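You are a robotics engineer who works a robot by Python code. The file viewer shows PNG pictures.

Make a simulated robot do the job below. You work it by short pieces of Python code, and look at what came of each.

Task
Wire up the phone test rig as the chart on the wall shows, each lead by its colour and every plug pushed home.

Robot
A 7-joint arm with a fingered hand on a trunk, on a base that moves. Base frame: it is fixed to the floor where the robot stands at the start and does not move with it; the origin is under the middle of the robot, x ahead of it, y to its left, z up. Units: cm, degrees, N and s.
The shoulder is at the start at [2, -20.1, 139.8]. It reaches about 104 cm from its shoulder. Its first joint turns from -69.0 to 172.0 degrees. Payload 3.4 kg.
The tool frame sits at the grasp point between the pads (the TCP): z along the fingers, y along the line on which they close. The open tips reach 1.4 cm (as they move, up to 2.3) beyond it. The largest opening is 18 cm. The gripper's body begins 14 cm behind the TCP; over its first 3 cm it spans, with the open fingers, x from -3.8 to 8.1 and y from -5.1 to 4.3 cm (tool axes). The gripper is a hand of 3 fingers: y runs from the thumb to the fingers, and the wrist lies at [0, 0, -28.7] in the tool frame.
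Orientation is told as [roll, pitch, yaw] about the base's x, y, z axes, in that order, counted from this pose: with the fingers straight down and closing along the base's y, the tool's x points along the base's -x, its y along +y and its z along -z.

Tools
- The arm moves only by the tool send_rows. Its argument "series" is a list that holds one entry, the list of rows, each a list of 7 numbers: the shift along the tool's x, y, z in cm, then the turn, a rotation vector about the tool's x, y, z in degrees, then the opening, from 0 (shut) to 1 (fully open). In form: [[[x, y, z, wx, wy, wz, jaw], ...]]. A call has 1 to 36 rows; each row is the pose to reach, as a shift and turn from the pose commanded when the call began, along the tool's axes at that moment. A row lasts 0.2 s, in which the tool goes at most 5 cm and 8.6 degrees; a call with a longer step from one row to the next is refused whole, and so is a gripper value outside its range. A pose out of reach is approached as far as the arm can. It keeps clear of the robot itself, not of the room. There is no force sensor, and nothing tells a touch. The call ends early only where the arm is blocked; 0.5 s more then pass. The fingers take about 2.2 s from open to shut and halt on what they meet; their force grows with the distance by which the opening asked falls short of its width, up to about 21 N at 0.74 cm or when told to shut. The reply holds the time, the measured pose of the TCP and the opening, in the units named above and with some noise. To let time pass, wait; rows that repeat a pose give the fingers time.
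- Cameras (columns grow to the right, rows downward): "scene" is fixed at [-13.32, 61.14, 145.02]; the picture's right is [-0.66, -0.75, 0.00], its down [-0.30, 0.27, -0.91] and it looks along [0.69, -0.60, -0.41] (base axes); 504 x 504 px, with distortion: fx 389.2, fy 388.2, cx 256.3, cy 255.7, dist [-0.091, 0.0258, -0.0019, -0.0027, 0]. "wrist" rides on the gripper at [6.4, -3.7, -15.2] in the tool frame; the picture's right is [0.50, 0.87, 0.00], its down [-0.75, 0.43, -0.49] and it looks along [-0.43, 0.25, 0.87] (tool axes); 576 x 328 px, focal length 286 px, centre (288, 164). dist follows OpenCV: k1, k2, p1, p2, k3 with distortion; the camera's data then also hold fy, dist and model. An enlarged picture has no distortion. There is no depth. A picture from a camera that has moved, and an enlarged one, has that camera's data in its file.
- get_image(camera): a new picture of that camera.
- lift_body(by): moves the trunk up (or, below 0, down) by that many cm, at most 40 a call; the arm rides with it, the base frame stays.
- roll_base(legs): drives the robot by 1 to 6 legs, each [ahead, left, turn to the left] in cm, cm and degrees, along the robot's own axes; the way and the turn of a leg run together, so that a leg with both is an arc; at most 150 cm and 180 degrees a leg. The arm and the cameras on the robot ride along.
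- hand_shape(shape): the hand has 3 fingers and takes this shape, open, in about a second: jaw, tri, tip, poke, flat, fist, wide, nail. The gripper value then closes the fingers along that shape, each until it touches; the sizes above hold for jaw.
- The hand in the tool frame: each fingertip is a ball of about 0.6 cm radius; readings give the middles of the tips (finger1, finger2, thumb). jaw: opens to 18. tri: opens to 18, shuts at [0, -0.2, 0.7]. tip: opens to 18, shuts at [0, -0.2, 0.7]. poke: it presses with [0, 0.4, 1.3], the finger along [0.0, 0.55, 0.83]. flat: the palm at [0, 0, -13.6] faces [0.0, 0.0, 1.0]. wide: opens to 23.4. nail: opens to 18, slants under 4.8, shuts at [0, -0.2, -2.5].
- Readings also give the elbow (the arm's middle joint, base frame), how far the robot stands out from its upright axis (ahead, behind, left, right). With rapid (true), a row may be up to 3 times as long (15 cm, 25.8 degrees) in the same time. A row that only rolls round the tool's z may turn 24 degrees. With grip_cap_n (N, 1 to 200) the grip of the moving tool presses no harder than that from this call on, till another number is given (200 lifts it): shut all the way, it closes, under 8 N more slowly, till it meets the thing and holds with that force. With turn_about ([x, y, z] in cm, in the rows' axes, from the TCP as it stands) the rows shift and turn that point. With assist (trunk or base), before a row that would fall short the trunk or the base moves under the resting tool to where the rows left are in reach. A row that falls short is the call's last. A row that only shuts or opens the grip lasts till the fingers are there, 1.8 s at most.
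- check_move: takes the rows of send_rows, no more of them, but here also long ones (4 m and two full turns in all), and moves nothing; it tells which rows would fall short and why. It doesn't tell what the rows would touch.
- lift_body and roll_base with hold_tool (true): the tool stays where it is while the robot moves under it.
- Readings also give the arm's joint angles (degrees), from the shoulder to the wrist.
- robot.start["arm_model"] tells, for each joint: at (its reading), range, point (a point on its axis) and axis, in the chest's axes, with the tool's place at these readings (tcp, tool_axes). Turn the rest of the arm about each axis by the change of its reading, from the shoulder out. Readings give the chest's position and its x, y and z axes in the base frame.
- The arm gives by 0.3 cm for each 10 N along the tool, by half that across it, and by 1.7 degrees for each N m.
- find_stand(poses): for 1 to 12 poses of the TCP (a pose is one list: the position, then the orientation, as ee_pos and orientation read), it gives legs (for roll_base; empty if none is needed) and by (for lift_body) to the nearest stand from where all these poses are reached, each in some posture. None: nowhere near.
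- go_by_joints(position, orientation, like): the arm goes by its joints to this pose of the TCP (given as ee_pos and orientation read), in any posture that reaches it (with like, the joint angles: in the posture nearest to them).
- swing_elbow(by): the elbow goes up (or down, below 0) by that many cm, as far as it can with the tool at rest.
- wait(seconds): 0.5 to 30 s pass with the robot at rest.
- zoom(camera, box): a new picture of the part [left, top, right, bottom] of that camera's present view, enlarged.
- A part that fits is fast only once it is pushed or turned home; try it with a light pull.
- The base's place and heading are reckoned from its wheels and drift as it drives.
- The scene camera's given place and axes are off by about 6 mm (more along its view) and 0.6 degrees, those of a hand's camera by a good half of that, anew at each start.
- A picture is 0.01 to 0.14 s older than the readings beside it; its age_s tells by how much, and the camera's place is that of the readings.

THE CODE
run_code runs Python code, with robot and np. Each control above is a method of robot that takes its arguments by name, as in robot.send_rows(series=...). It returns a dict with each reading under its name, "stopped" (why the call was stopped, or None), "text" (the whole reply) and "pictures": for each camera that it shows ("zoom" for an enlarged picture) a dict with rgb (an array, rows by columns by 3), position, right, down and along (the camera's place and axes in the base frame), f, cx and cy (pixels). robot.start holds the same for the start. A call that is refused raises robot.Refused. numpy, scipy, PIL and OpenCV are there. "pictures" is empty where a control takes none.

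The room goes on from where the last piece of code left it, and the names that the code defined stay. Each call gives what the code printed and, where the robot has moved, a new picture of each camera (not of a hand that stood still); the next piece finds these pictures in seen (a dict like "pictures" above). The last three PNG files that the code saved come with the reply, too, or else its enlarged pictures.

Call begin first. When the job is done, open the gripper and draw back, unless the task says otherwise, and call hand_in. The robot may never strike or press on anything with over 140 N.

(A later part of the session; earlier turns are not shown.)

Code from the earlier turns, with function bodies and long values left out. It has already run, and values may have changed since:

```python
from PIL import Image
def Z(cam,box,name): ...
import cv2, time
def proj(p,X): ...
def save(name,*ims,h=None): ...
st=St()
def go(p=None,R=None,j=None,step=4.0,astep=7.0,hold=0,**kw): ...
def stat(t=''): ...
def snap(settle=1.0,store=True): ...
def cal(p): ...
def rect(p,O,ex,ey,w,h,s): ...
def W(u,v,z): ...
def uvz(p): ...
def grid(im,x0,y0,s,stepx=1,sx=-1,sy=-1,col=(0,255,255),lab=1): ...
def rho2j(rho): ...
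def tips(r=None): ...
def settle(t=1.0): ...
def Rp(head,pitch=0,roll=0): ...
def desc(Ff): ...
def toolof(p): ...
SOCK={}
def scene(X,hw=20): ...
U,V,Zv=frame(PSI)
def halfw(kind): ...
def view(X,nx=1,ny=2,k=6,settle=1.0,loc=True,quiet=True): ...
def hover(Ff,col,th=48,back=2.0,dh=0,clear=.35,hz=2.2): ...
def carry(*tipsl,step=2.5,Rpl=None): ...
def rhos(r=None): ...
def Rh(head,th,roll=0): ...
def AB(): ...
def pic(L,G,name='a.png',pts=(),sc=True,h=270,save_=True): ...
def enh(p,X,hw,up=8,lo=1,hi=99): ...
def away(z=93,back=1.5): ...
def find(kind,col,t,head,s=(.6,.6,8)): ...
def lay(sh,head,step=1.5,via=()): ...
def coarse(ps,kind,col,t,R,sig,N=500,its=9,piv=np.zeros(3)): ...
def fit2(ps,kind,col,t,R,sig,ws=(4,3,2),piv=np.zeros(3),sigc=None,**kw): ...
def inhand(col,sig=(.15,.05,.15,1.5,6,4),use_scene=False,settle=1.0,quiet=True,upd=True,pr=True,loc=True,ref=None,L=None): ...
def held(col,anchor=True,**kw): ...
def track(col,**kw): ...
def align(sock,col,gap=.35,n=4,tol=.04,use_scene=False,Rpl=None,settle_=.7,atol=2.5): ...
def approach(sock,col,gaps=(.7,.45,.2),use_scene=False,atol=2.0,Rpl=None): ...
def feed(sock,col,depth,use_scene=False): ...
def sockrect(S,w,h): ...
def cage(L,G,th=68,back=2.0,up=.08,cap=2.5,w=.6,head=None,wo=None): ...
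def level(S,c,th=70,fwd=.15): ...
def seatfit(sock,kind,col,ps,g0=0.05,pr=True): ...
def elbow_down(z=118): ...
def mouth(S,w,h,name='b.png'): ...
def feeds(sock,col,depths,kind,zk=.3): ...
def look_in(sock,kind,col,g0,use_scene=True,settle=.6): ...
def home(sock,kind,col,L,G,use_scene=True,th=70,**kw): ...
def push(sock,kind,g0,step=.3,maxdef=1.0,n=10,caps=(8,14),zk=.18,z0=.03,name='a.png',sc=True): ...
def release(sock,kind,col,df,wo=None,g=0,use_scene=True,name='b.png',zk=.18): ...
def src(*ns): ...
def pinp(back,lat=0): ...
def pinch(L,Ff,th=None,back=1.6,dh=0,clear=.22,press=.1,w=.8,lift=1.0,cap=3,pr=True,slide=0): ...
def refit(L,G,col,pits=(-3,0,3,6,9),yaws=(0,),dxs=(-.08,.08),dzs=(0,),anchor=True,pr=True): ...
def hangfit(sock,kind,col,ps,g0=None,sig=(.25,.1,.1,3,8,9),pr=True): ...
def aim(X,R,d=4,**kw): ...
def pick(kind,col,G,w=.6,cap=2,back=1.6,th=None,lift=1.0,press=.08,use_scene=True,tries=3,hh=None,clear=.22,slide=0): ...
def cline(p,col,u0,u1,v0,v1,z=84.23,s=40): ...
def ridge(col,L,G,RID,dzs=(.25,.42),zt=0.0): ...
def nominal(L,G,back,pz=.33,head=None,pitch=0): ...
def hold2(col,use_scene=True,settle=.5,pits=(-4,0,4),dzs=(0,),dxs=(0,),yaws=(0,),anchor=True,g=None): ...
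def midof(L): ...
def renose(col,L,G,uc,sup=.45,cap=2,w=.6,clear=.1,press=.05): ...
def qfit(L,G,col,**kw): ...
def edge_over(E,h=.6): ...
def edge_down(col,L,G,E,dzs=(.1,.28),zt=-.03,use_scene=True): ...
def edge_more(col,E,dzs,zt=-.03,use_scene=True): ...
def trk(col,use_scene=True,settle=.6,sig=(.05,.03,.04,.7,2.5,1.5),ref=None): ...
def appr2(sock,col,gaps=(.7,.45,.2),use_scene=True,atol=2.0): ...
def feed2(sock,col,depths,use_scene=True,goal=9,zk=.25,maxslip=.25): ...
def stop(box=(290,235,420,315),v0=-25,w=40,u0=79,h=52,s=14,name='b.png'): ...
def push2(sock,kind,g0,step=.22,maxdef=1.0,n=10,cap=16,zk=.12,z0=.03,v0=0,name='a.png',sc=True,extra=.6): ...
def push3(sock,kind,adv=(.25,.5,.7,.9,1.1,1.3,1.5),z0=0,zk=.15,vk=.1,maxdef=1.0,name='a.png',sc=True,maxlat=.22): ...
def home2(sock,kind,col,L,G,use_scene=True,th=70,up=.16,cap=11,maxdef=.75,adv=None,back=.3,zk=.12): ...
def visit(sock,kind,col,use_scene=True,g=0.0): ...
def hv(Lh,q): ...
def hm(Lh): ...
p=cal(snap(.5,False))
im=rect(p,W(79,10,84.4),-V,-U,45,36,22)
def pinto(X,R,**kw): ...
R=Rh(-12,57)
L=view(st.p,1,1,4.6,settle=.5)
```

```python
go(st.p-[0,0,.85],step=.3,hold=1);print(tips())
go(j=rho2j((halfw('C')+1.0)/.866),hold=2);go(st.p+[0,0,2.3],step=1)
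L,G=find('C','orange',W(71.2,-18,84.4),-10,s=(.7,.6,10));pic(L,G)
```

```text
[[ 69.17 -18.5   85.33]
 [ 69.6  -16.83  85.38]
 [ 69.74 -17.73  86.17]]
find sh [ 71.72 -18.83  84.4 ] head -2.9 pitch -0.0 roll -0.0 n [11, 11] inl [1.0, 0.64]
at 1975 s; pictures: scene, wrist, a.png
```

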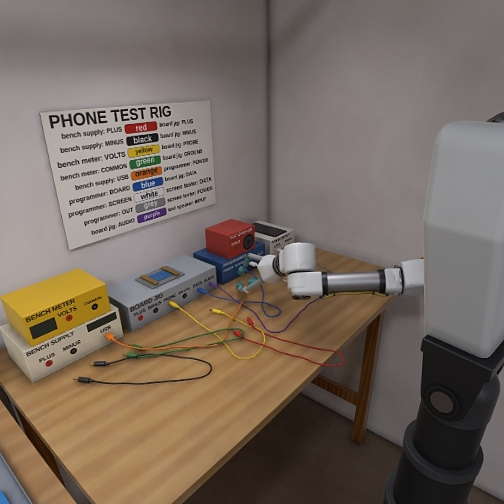

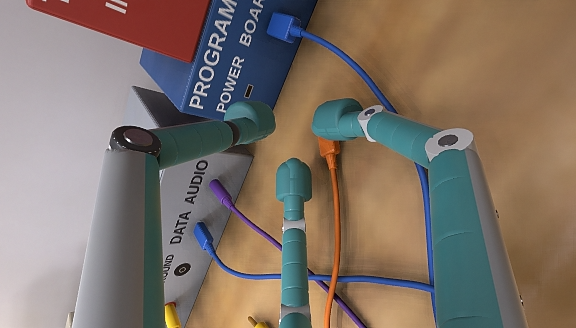

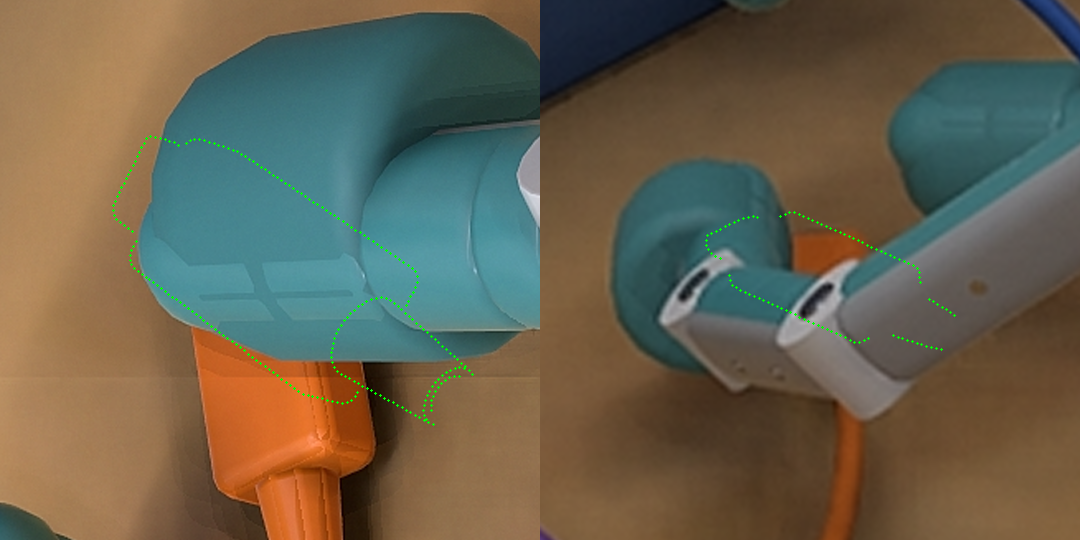

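```python
print(robot.start['arm_model'] if 0 else [ (j['range']) for j in robot.start['arm_model']['joints']] if 'joints' in robot.start['arm_model'] else robot.start['arm_model'])
go(st.p+[0,0,2],step=1)
aim(W(70,-18.5,84.4),Rh(-30,50),d=5,j=.3,step=1.5,astep=4);stat()
L,G=find('C','orange',W(71,-19,84.4),-45,s=(.7,.7,12));pic(L,G)
```

```text
{'at': [17.67, 121.74, -27.76, 122.94, -67.49, 68.67, 106.12], 'range': [[-66.0, 170.0], [-23.0, 147.0], [-147.0, 147.0], [2.0, 144.0], [-164.0, 164.0], [-115.0, 115.0], [-172.0, 172.0]], 'point': [[1.87, -11.8, -0.07], [1.87, -19.29, -0.03], [0.02, -29.07, 5.81], [-1.2, -52.69, 19.1], [10.23, -52.51, 16.13], [30.02, -39.98, 7.26], [30.03, -40.04, 1.76]], 'axis': [[0.0, -1.0, 0.0058], [-0.9525, -0.0017, -0.3045], [-0.1602, -0.8476, 0.506], [0.2144, 0.4705, 0.856], [0.8957, 0.2547, -0.3644], [-0.2777, 0.9606, -0.0111], [0.0024, -0.0109, -0.9999]], 'slides': [False, False, False, False, False, False, False], 'tcp': [30.09, -40.29, -21.46], 'tool_axes': [[-1.0, -0.0001, -0.0024], [-0.0001, 0.9999, -0.0109], [0.0024, -0.0109, -0.9999]]}
 t 1977.0 pos [68.74, -8.75, 88.07] dev [ 0.03  0.07 -0.06] [0.07 0.19 0.2 ] w 5.31 elb [18.37, -20.49, 103.03] q [25.4, 20.7, -48.4, 89.3, -14.8, -72.8, -107.9]
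find sh [ 70.9  -19.14  84.39] head -44.8 pitch -0.1 roll -0.4 n [144, 13] inl [0.81, 0.54]
at 1978 s; pictures: scene, wrist, a.png
```

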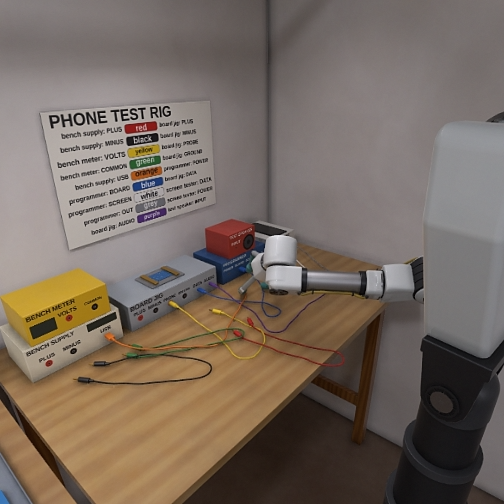

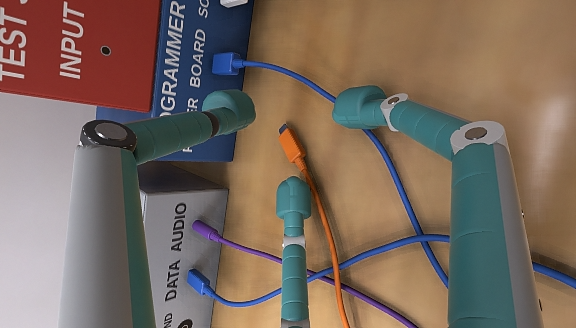

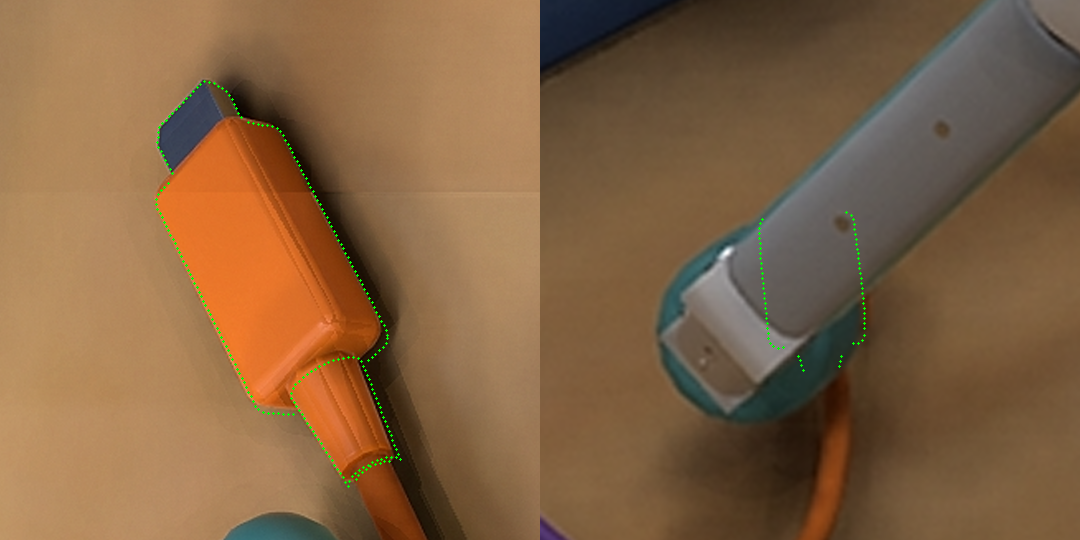

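```python
L,G=hover(G,'orange',th=57,back=1.8,dh=5);pic(L,G,'b.png',sc=False)
pinch(L,G,back=1.8,press=.2,w=.9,cap=4,dh=4)
L,G=hold2('orange',pits=(-3,0,4),dzs=(0,.1),yaws=(0,3),use_scene=False);pic(L,G);stat()
```

```text
hover sh [ 70.97 -19.23  84.4 ] head -44.6 pitch 0.1 roll 0.0 n [151] inl [0.95] sd [0.02 0.01 0.02 0.97 0.46 0.31]
 shut t 1989.7 z [84.9 84.8 86.1] [1.11 1.18 1.04] 1.65 dev [ 0.02  0.17 -0.11]
pin [-1.71  0.01  0.59]
   sh [ 70.99 -19.07  85.2 ] head -41.8 pitch -6.1 roll 0.4 n [63] inl [0.83] tip [ 71.48 -19.51  85.13] [1.11 1.18 1.04]
 t 1992.2 pos [71.35, -7.39, 86.51] dev [-0.01  0.17 -0.3 ] [-0.28  0.1   0.16] w 1.65 elb [20.93, -14.47, 103.33] q [29.2, 11.6, -51.6, 72.0, -28.4, -73.7, -93.2]
at 1997 s; pictures: scene, wrist, b.png, a.png
```

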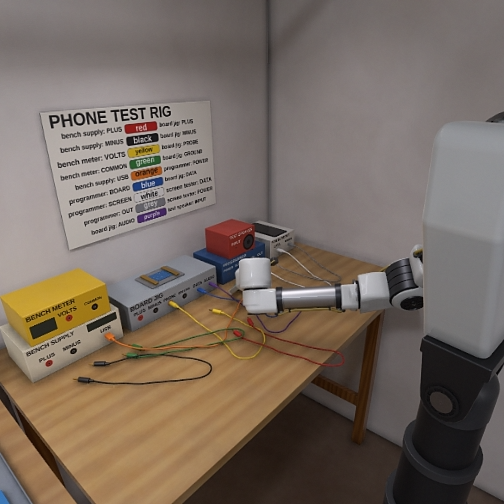

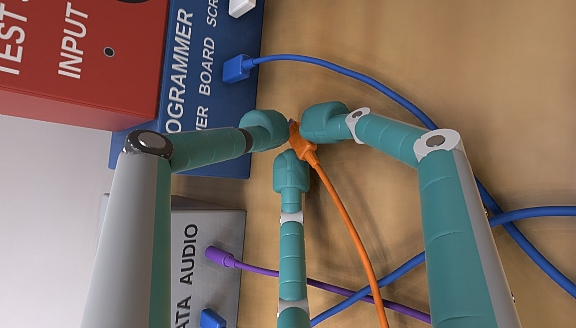

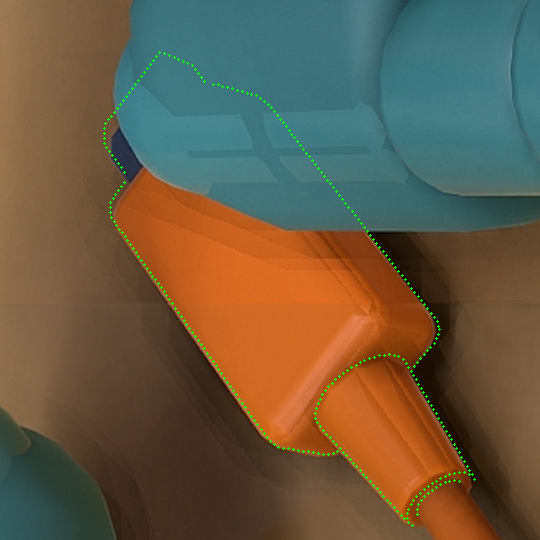

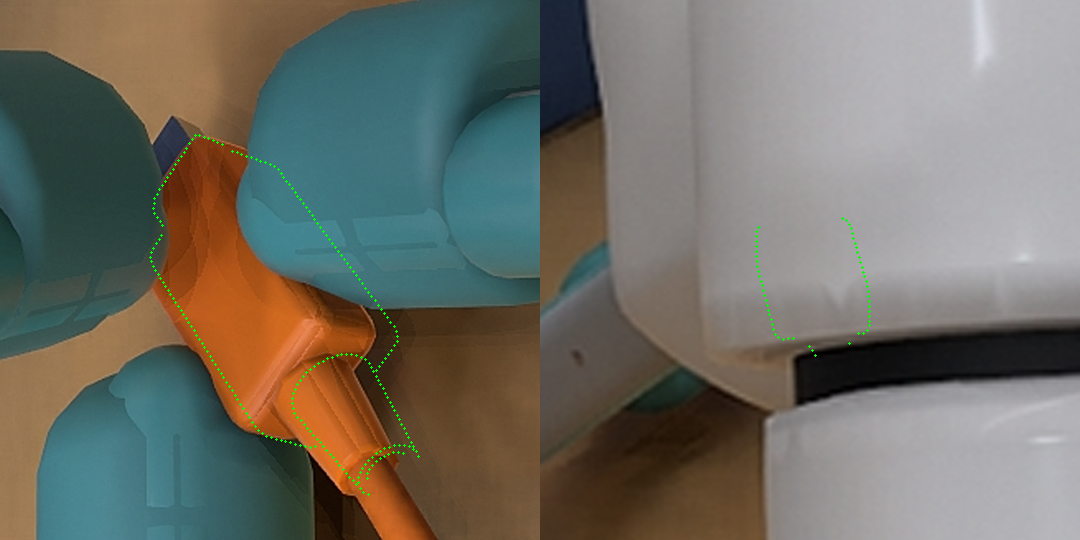

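```python
pinto(W(69.5,-18.3,86.6),Rh(-20,57),step=.6,astep=3);pinto(W(69.5,-18.5,87.0),Rh(0,57),step=.6,astep=3)
H=nominal(L,G,1.8,pz=.33,head=0);
L=view(st.p,1,1,4.6,settle=.8);H=nominal(L,G,1.8,pz=.33,head=0);tp,tR=toolof(L);st.g=dict(kind='C',t=tR.T@(H['t']-tp),R=tR.T@H['R'])
L,G=inhand('orange',sig=(.2,.1,.2,8,6,5),use_scene=True,settle=.5);pic(L,G)
```

```text
hand sh [ 71.22 -18.6   86.6 ] head -6.2 pitch 2.4 roll 2.5 n [103, 25] inl [0.79, 0.96] tip [ 71.88 -18.67  86.62] pinch [-1.73  0.02  0.34] dtip [-0.08 -0.26  0.09] drot [ 2.3 -2.5 -6.1]
at 2011 s; pictures: scene, wrist, a.png
```

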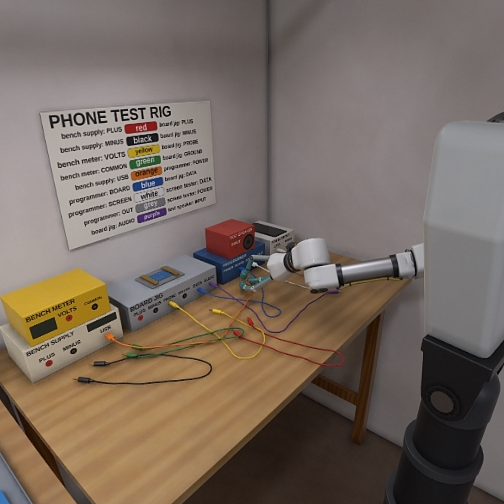

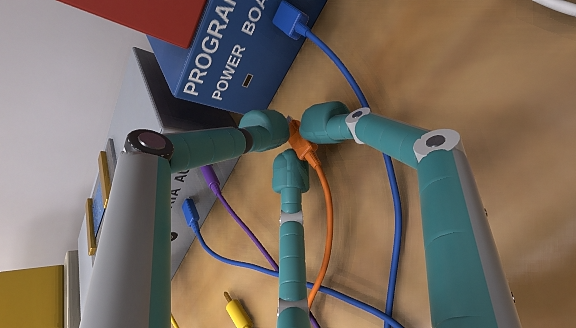

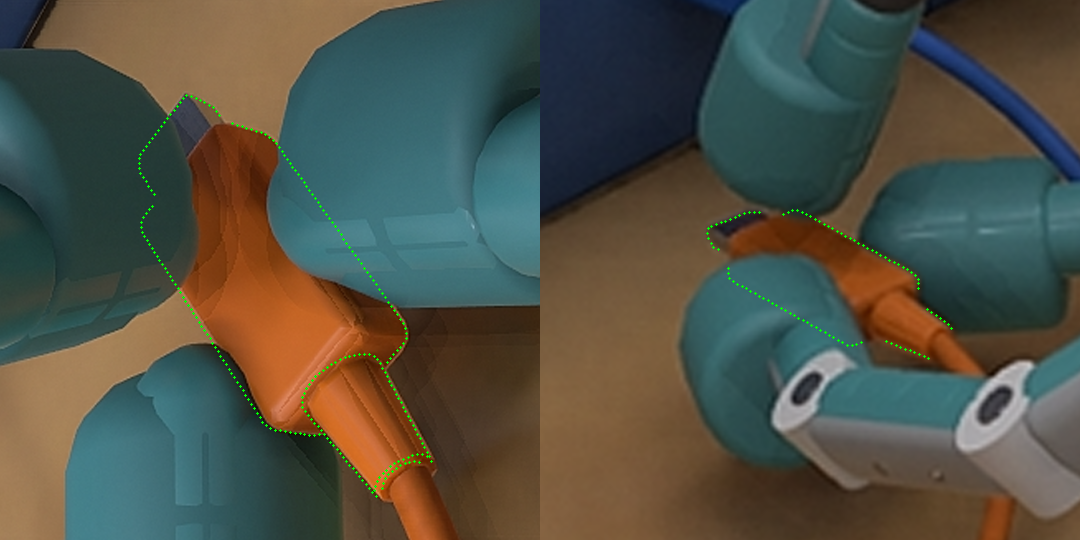

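```python
sock='pPOWER';S=SOCK[sock];col='orange'
carry(S-4*U,step=.8)
for k in range(2): L,G,ok=held(col,use_scene=True,settle=.6)
L,G=appr2(sock,col);pic(L,G,pts=sockrect(S,.93,.35))
```

```text
hand sh [ 72.61 -18.45  87.02] head 0.1 pitch 2.1 roll 0.0 n [104, 17] inl [0.74, 0.94] tip [ 73.28 -18.45  87.04] pinch [-1.73  0.01  0.38] dtip [0.02 0.   0.06] drot [-0.1 -2.4 -0.1]
hand sh [ 72.58 -18.45  86.95] head 0.5 pitch -0.1 roll 0.1 n [99, 19] inl [0.76, 0.58] tip [ 73.25 -18.45  86.95] pinch [-1.72  0.03  0.38] dtip [-0.03  0.   -0.09] drot [0.1 2.2 0.3]
 appr [-0.68  0.03  0.03] dtip [ 0.01 -0.01  0.08] drot [ 0.  -1.9 -0.3] [100, 5] [0.69, 1.0]
 appr [-0.52 -0.01  0.05] dtip [ 0.01 -0.01  0.1 ] drot [ 0.  -2.3 -0.3] [101, 6] [0.77, 1.0]
 appr [-0.19  0.04 -0.  ] dtip [ 0.01 -0.01  0.11] drot [-0.  -2.5 -0.3] [100, 5] [0.83, 1.0]
at 2049 s; pictures: scene, wrist, a.png
```

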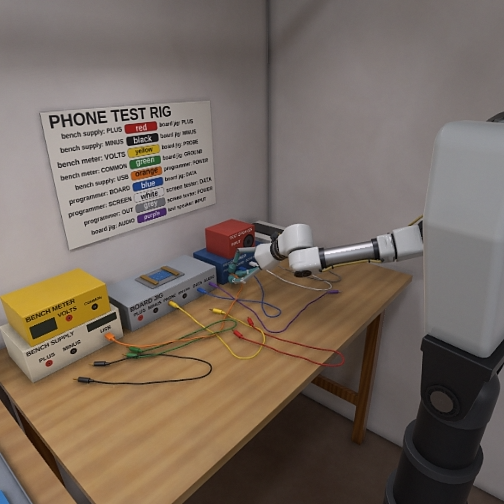

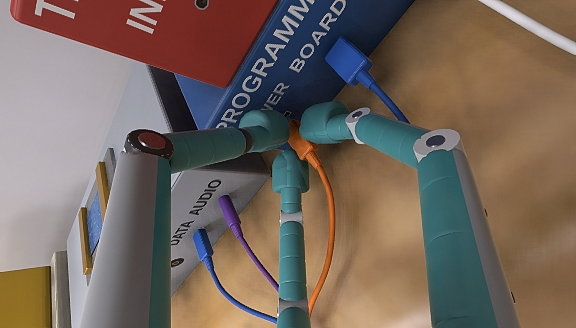

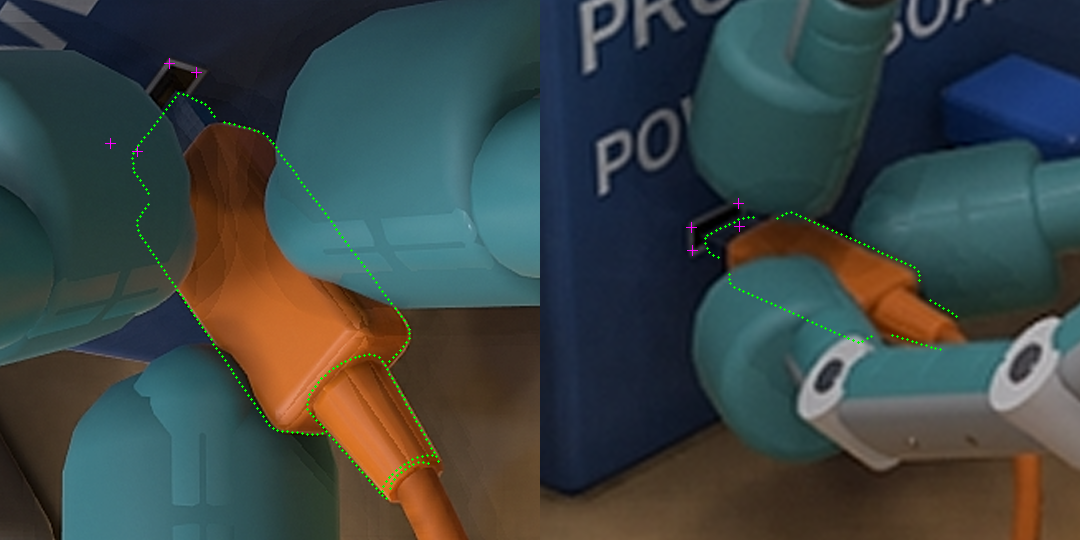

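```python
st.ref=dict(st.g);L,G,give=feed2(sock,col,[.2]);mouth(S,.93,.35)
```

```text
feed 0.2 hand [0.11 0.01 0.11] tip [0.03 0.03 0.01] give 0.09 pin [-1.67  0.01  0.31] ] head -0.4 pitch -0.1 roll 0.1 n [89, 6] inl [0.91, 1.0] [1.14 1.18 1.04]
at 2061 s; pictures: scene, wrist, a.png, b.png
```

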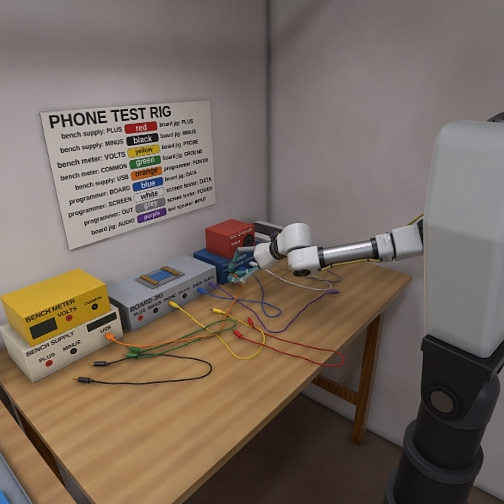

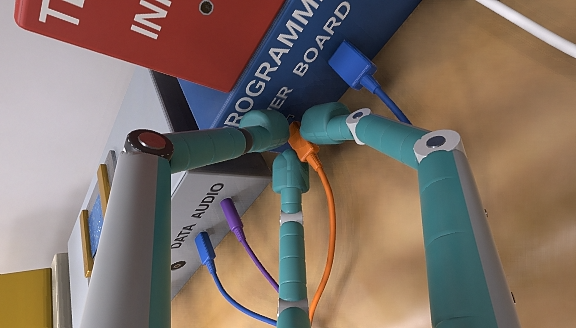

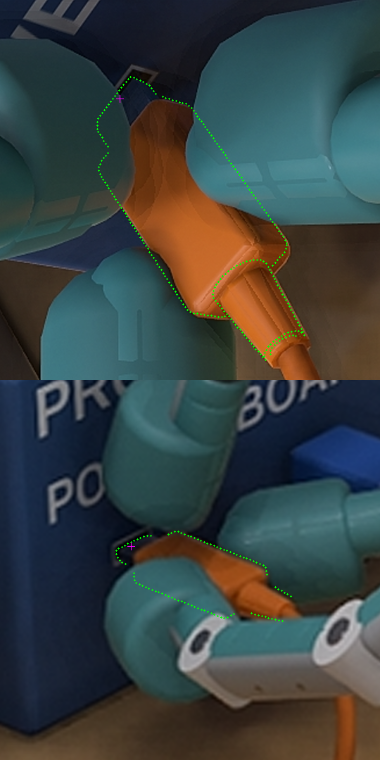

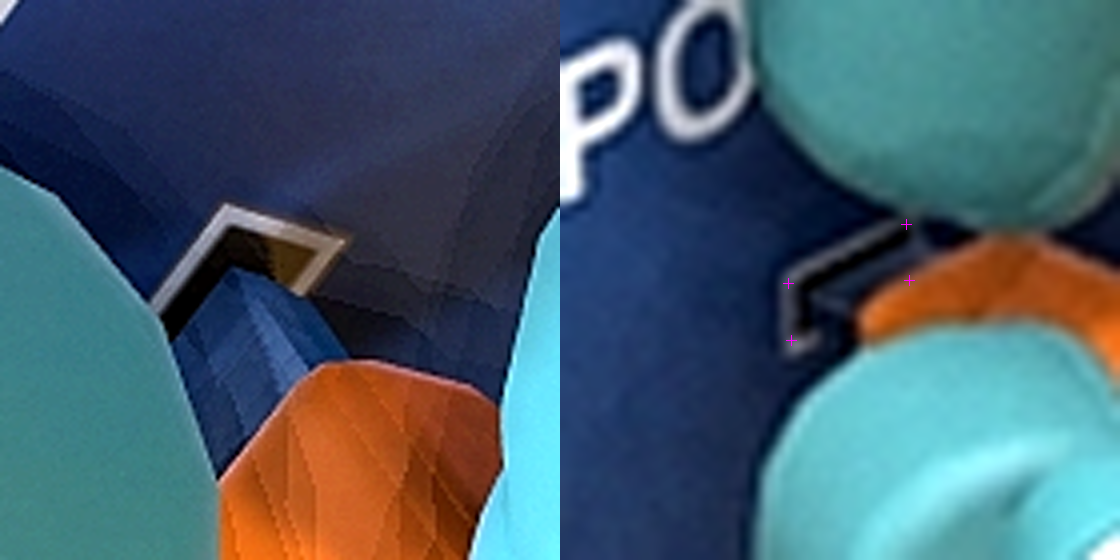

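```python
go(S-.15*U-st.off,step=.2,hold=1);st.off=st.off+.04*V
go(S-.15*U-st.off,step=.2,hold=1);L,G=trk(col);print(uvz(G['tip']-S),G['pin']);st.ref=dict(st.g)
L,G,give=feed2(sock,col,[.1,.3]);mouth(S,.93,.35)
```

```text
[-0.18  0.03  0.05] [-1.7   0.02  0.31]
 feed 0.1 hand [-0.    0.02  0.06] tip [-0.03  0.03  0.  ] give 0.10 pin [-1.68  0.01  0.31] ] head -0.5 pitch 1.1 roll 0.1 n [90, 7] inl [0.92, 1.0] [1.14 1.18 1.04]
 feed 0.3 hand [ 0.2  -0.03  0.07] tip [ 0.14 -0.    0.03] give 0.10 pin [-1.67 -0.02  0.29] ] head -0.2 pitch 1.3 roll 0.1 n [85, 4] inl [0.87, 1.0] [1.14 1.14 1.04]
at 2087 s; pictures: scene, wrist, a.png, b.png
```

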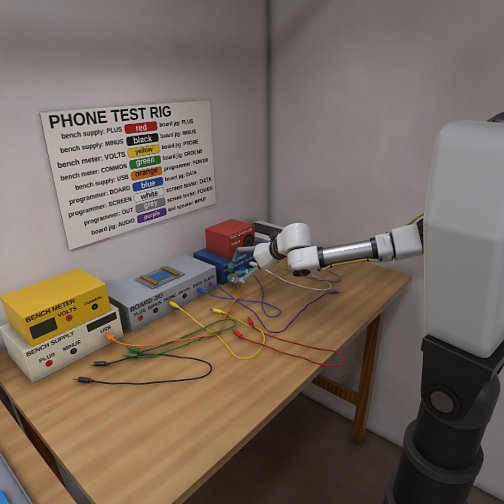

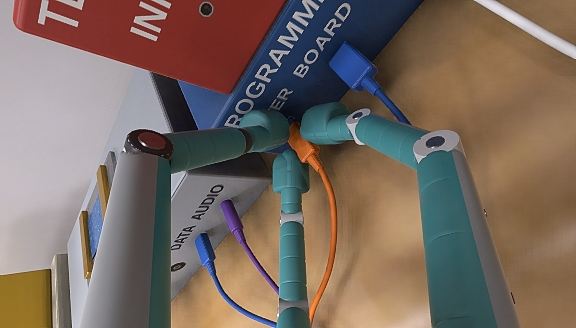

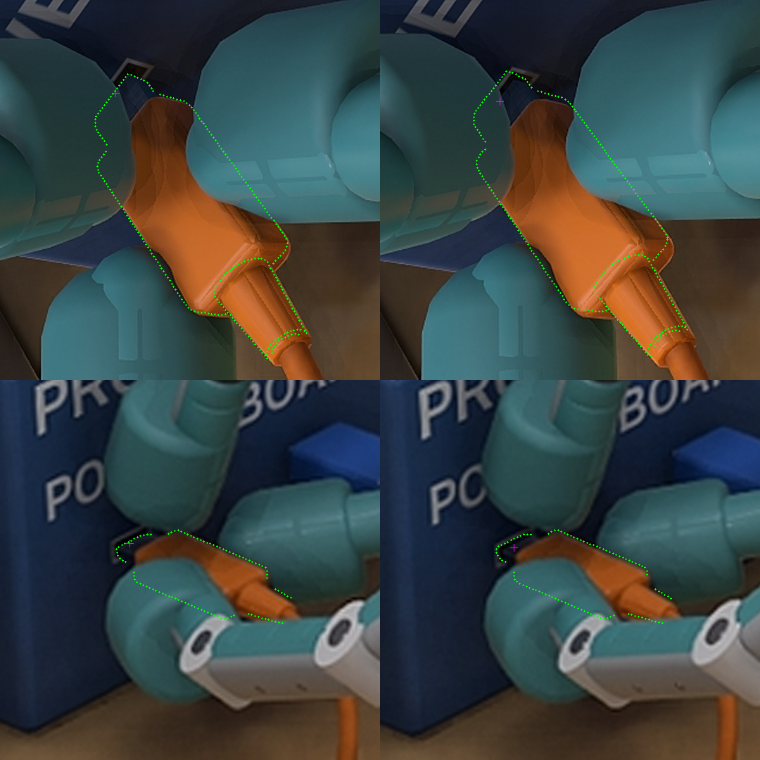

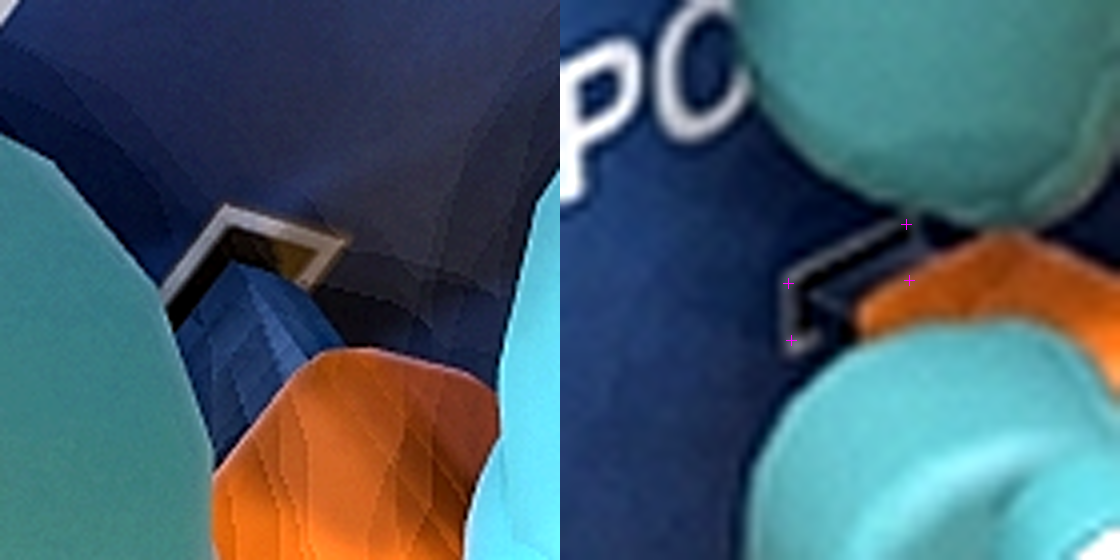

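```python
go(S-.1*U-st.off,step=.2,hold=1);st.off=st.off-.08*Zv
go(S-.1*U-st.off,step=.2,hold=1);settle(.5);mouth(S,.93,.35,'c.png')
go(S+.35*U-st.off,step=.12,hold=1);settle(.5);mouth(S,.93,.35);print(rhos())
```

```text
[1.21 1.27 1.04]
at 2102 s; pictures: scene, wrist, c.png, b.png
```

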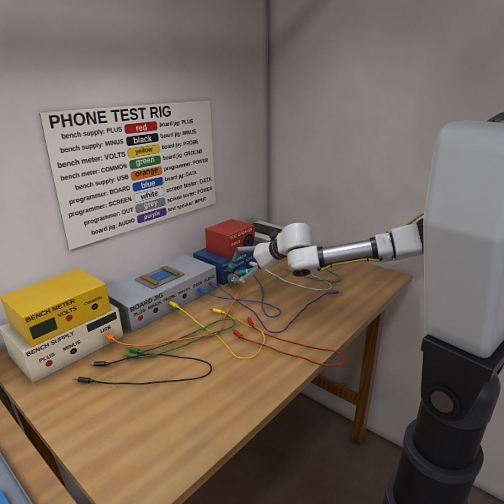

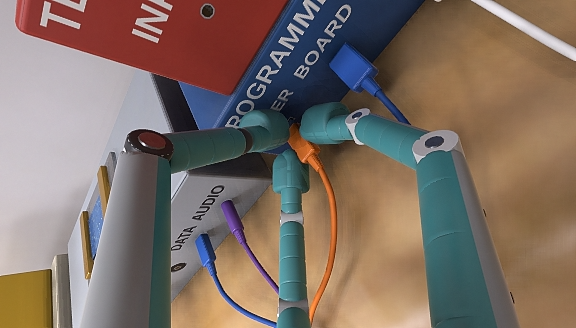

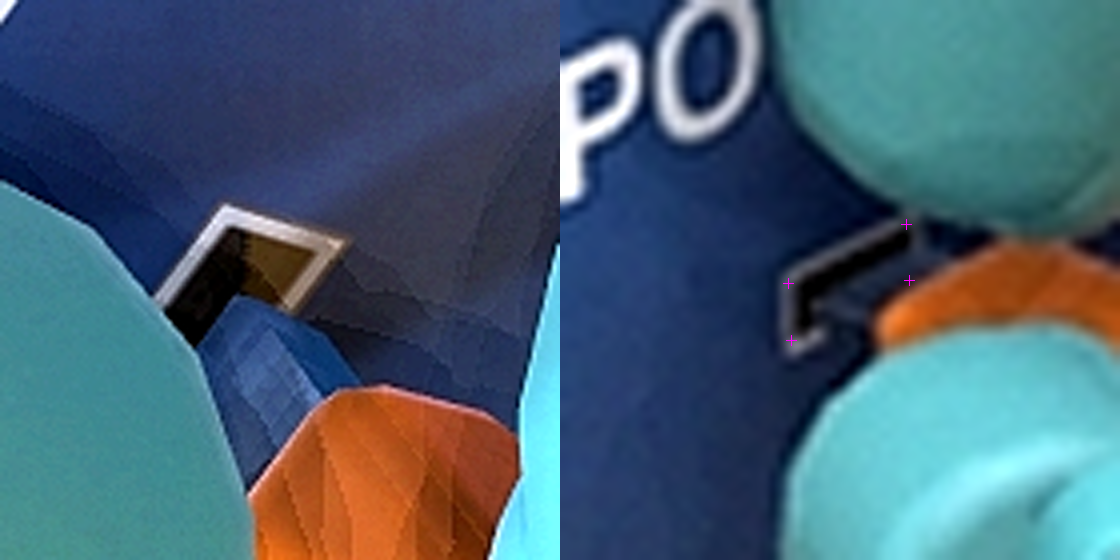

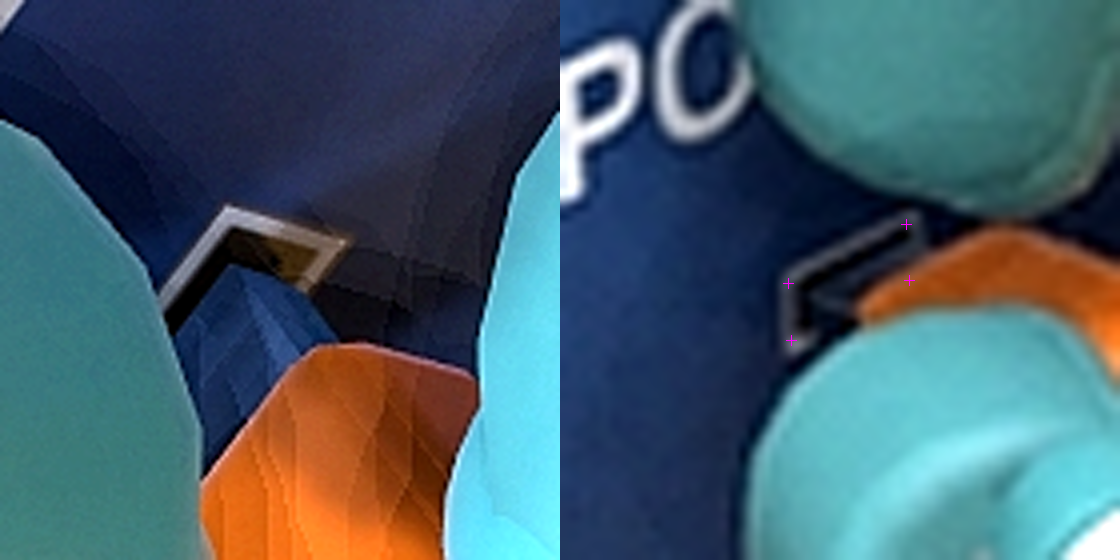

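```python
Lz=view(S,1,1,6,settle=0);E=enh(Lz,S-.45*.93*V-.15*U,60,8,1,97);E2=enh(scene(S),S-.2*U,24,20,1,90)
def lines(E,segs,col=(0,255,0)):
    im=E['rgb'].copy() if isinstance(E,dict) else E
    for a,b,c in segs:
        pa,pb=proj(E,a),proj(E,b);cv2.line(im,tuple(int(round(x)) for x in pa),tuple(int(round(x)) for x in pb),c,1,cv2.LINE_AA)
    return im
def boxsegs(c,w,h,d,col):
    P=[c+V*sv*w/2+Zv*sz*h/2 for sv,sz in((1,1),(-1,1),(-1,-1),(1,-1))]
    return [(P[i],P[(i+1)%4],col) for i in range(4)]+([(p,p-d*U,col) for p in P] if d else [])
sg=boxsegs(S,.93,.35,0,(255,0,255))+boxsegs(S,.83,.25,.666,(0,255,0))+boxsegs(S-.666*U,1.285,.73,0,(255,255,0))
Image.fromarray(np.hstack([lines(E,sg),lines(E2,sg)])).save('a.png')
```

```text
at 2107 s; pictures: a.png
```

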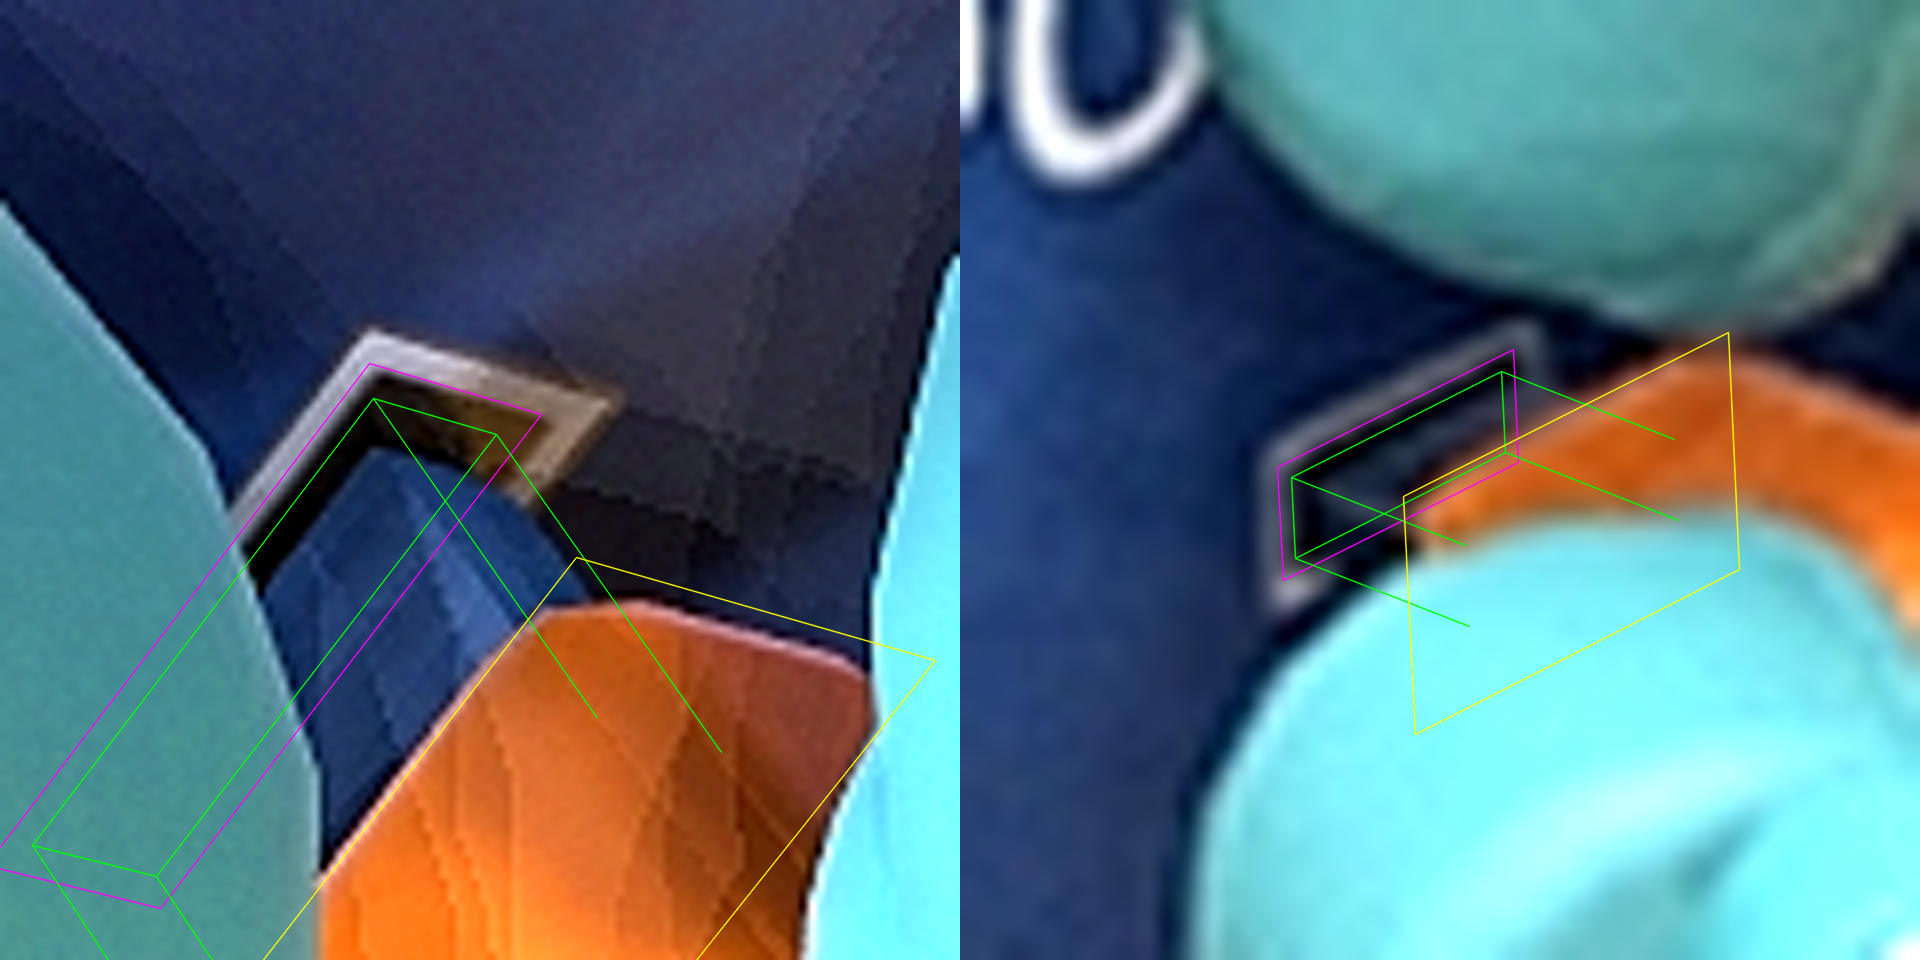

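```python
L,G=trk(col,sig=(.15,.06,.1,1,5,3),ref=st.g);print(desc(G),G['pin'],uvz(G['tip']-S))
go(grip_cap_n=9,hold=2);print(rhos())
give,g=feeds(sock,col,[.5,.7],'C',zk=.15);mouth(S,.93,.35)
```

```text
sh [ 76.75 -18.57  87.25] head 0.7 pitch 0.3 roll 0.1 n [81, 7] inl [0.88, 1.0] sd [0.03 0.02 0.04 0.98 1.08 0.54] [-1.7   0.    0.25] [0.16 0.   0.06]
[1.08 1.1  0.47]
 feed 0.5 hand-tip [ 0.31 -0.09  0.21] give 0.19 gap 0.36 ] head -3.5 pitch -2.9 roll -0.1 n [87] inl [0.89] [1.06 1.1  0.36]
 feed 0.7 hand-tip [ 0.42 -0.06  0.24] give 0.28 gap 0.27 ] head -4.7 pitch -3.4 roll -0.0 n [90] inl [0.76] [1.04 1.1  0.36]
at 2118 s; pictures: scene, wrist, a.png, b.png
```

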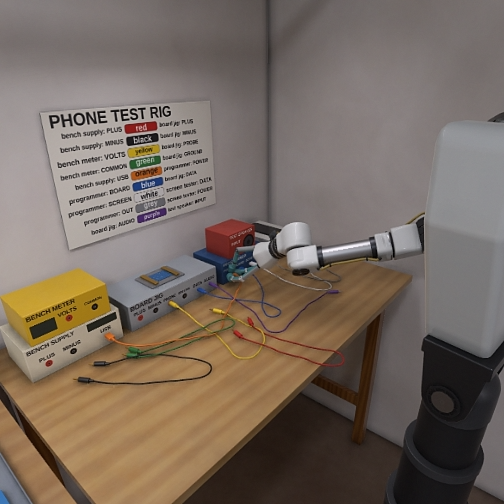

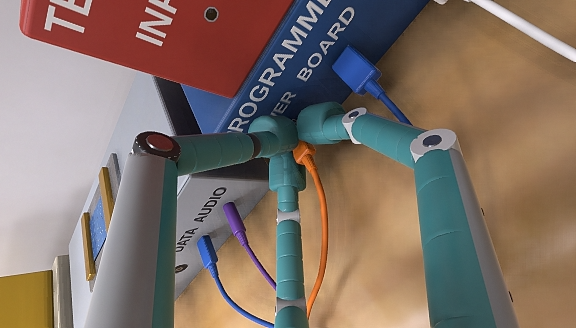

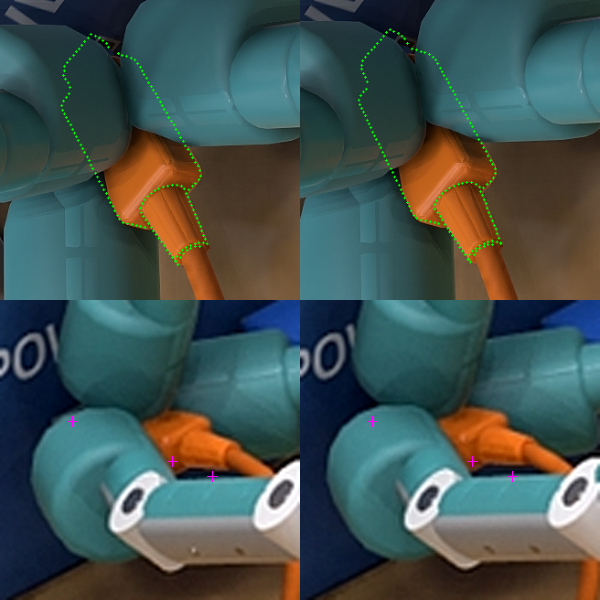

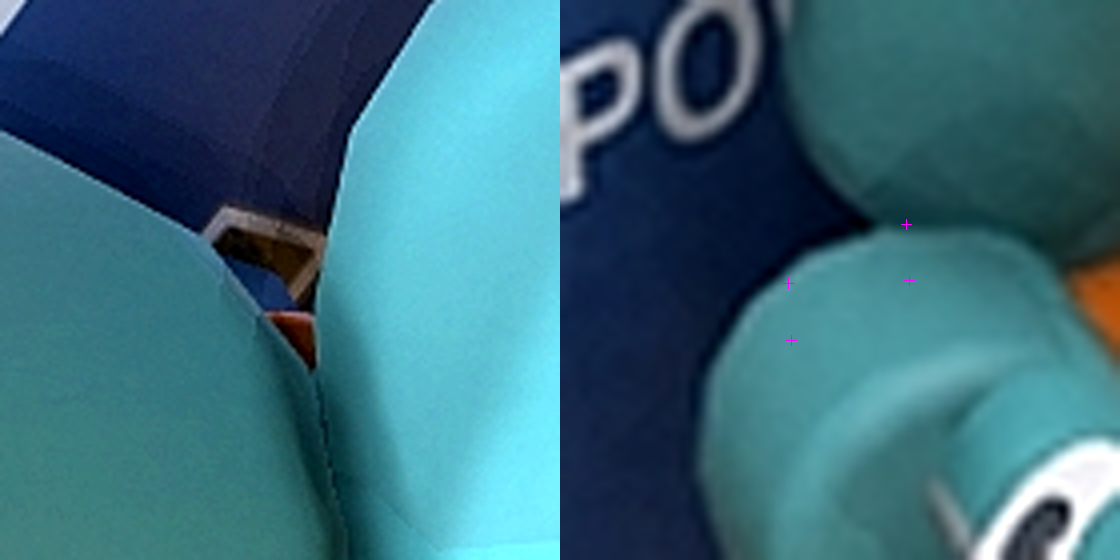

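```python
go(st.p-.6*U,step=.2,hold=1);settle(.5);mouth(S,.93,.35,'b.png');print(rhos())
go(st.p-2.5*U-.8*Zv,step=.5,hold=1)
L,G=hold2(col,pits=(-16,-10,-4),dxs=(0,.4),dzs=(0,));pic(L,G)
```

```text
[1.03 1.12 0.36]
pin [-1.52 -0.01  0.35]
   sh [ 74.   -18.46  86.44] head 2.3 pitch -7.3 roll 0.5 n [78, 10] inl [0.87, 0.9] tip [ 74.66 -18.43  86.36] [1.03 1.09 0.36]
at 2122 s; pictures: scene, wrist, b.png, a.png
```

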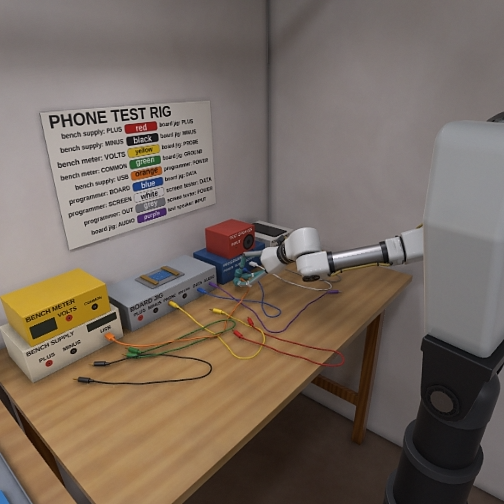

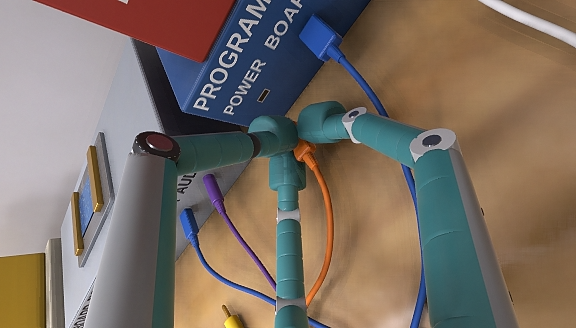

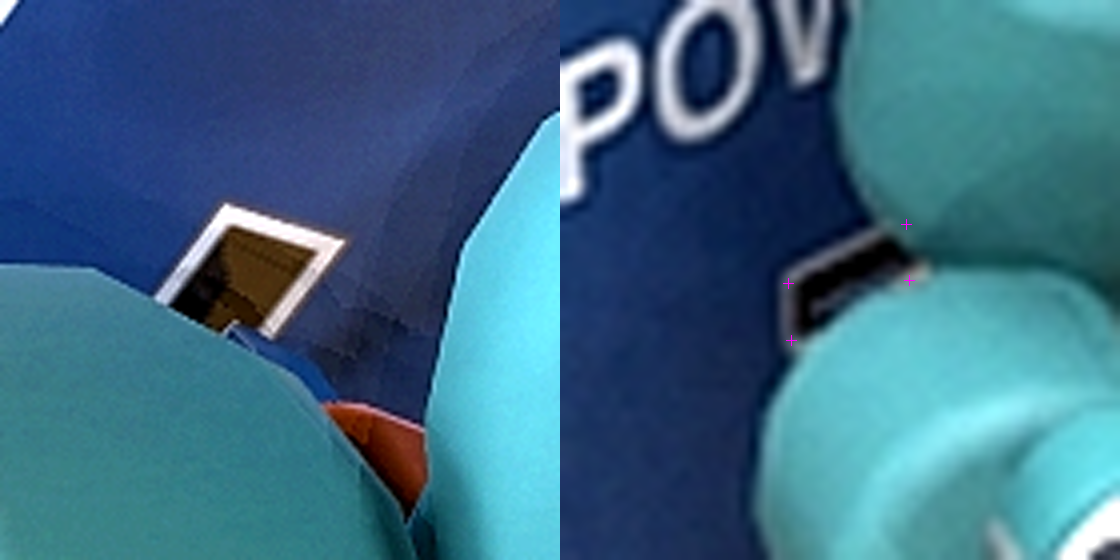

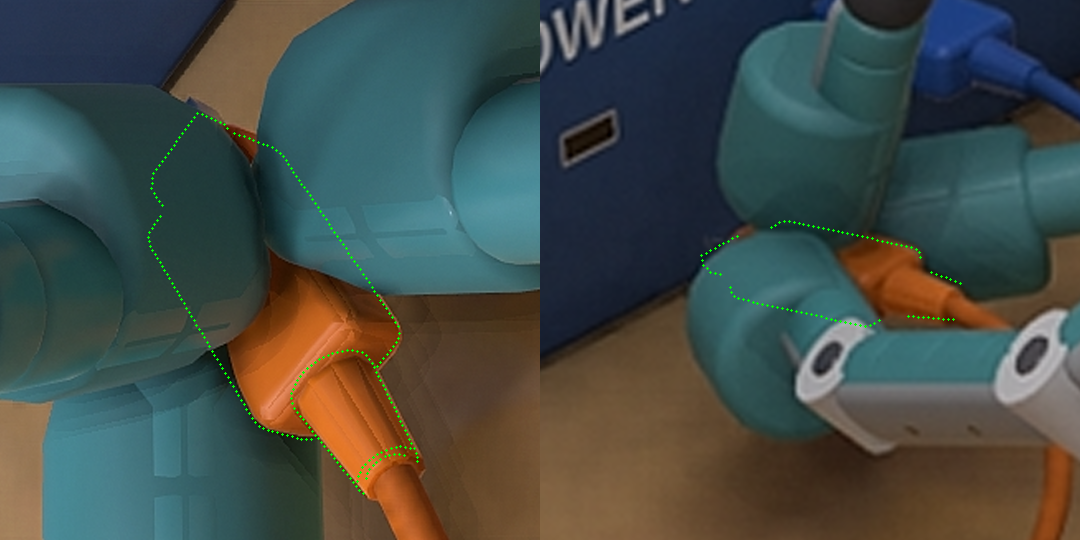

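```python
Rl=Rp(-8,-3);sh=W(71.3,-18.3,84.4)
carry(sh+Rl[:,0]*.666+[0,0,1.0],step=.8,Rpl=Rl);carry(sh+Rl[:,0]*.666+[0,0,.05],step=.3,Rpl=Rl);print(tips())
go(j=rho2j(1.62),hold=2,grip_cap_n=4);print(tips(),rhos())
L=view(sh-1.3*U,1,1,4.6,settle=.7);Zs=scene(sh);Zs['inner']=False
G=fit2([L,Zs],'C',col,sh,Rp(-10),sig=(.3,.3,.02,1,.5,8));G['ps']=[L,Zs];print(desc(G));pic(L,G)
```

```text
[[ 69.8  -19.19  84.7 ]
 [ 69.97 -16.93  84.8 ]
 [ 70.61 -17.97  85.88]]
[[ 69.7  -19.5   84.62]
 [ 69.81 -16.79  84.77]
 [ 71.19 -18.13  86.87]] [1.65 1.54 1.75]
sh [ 71.23 -18.81  84.39] head -25.5 pitch -0.5 roll -0.2 n [149, 16] inl [0.81, 0.88] sd [0.02 0.01 0.02 0.88 0.35 0.33]
at 2128 s; pictures: scene, wrist, a.png
```

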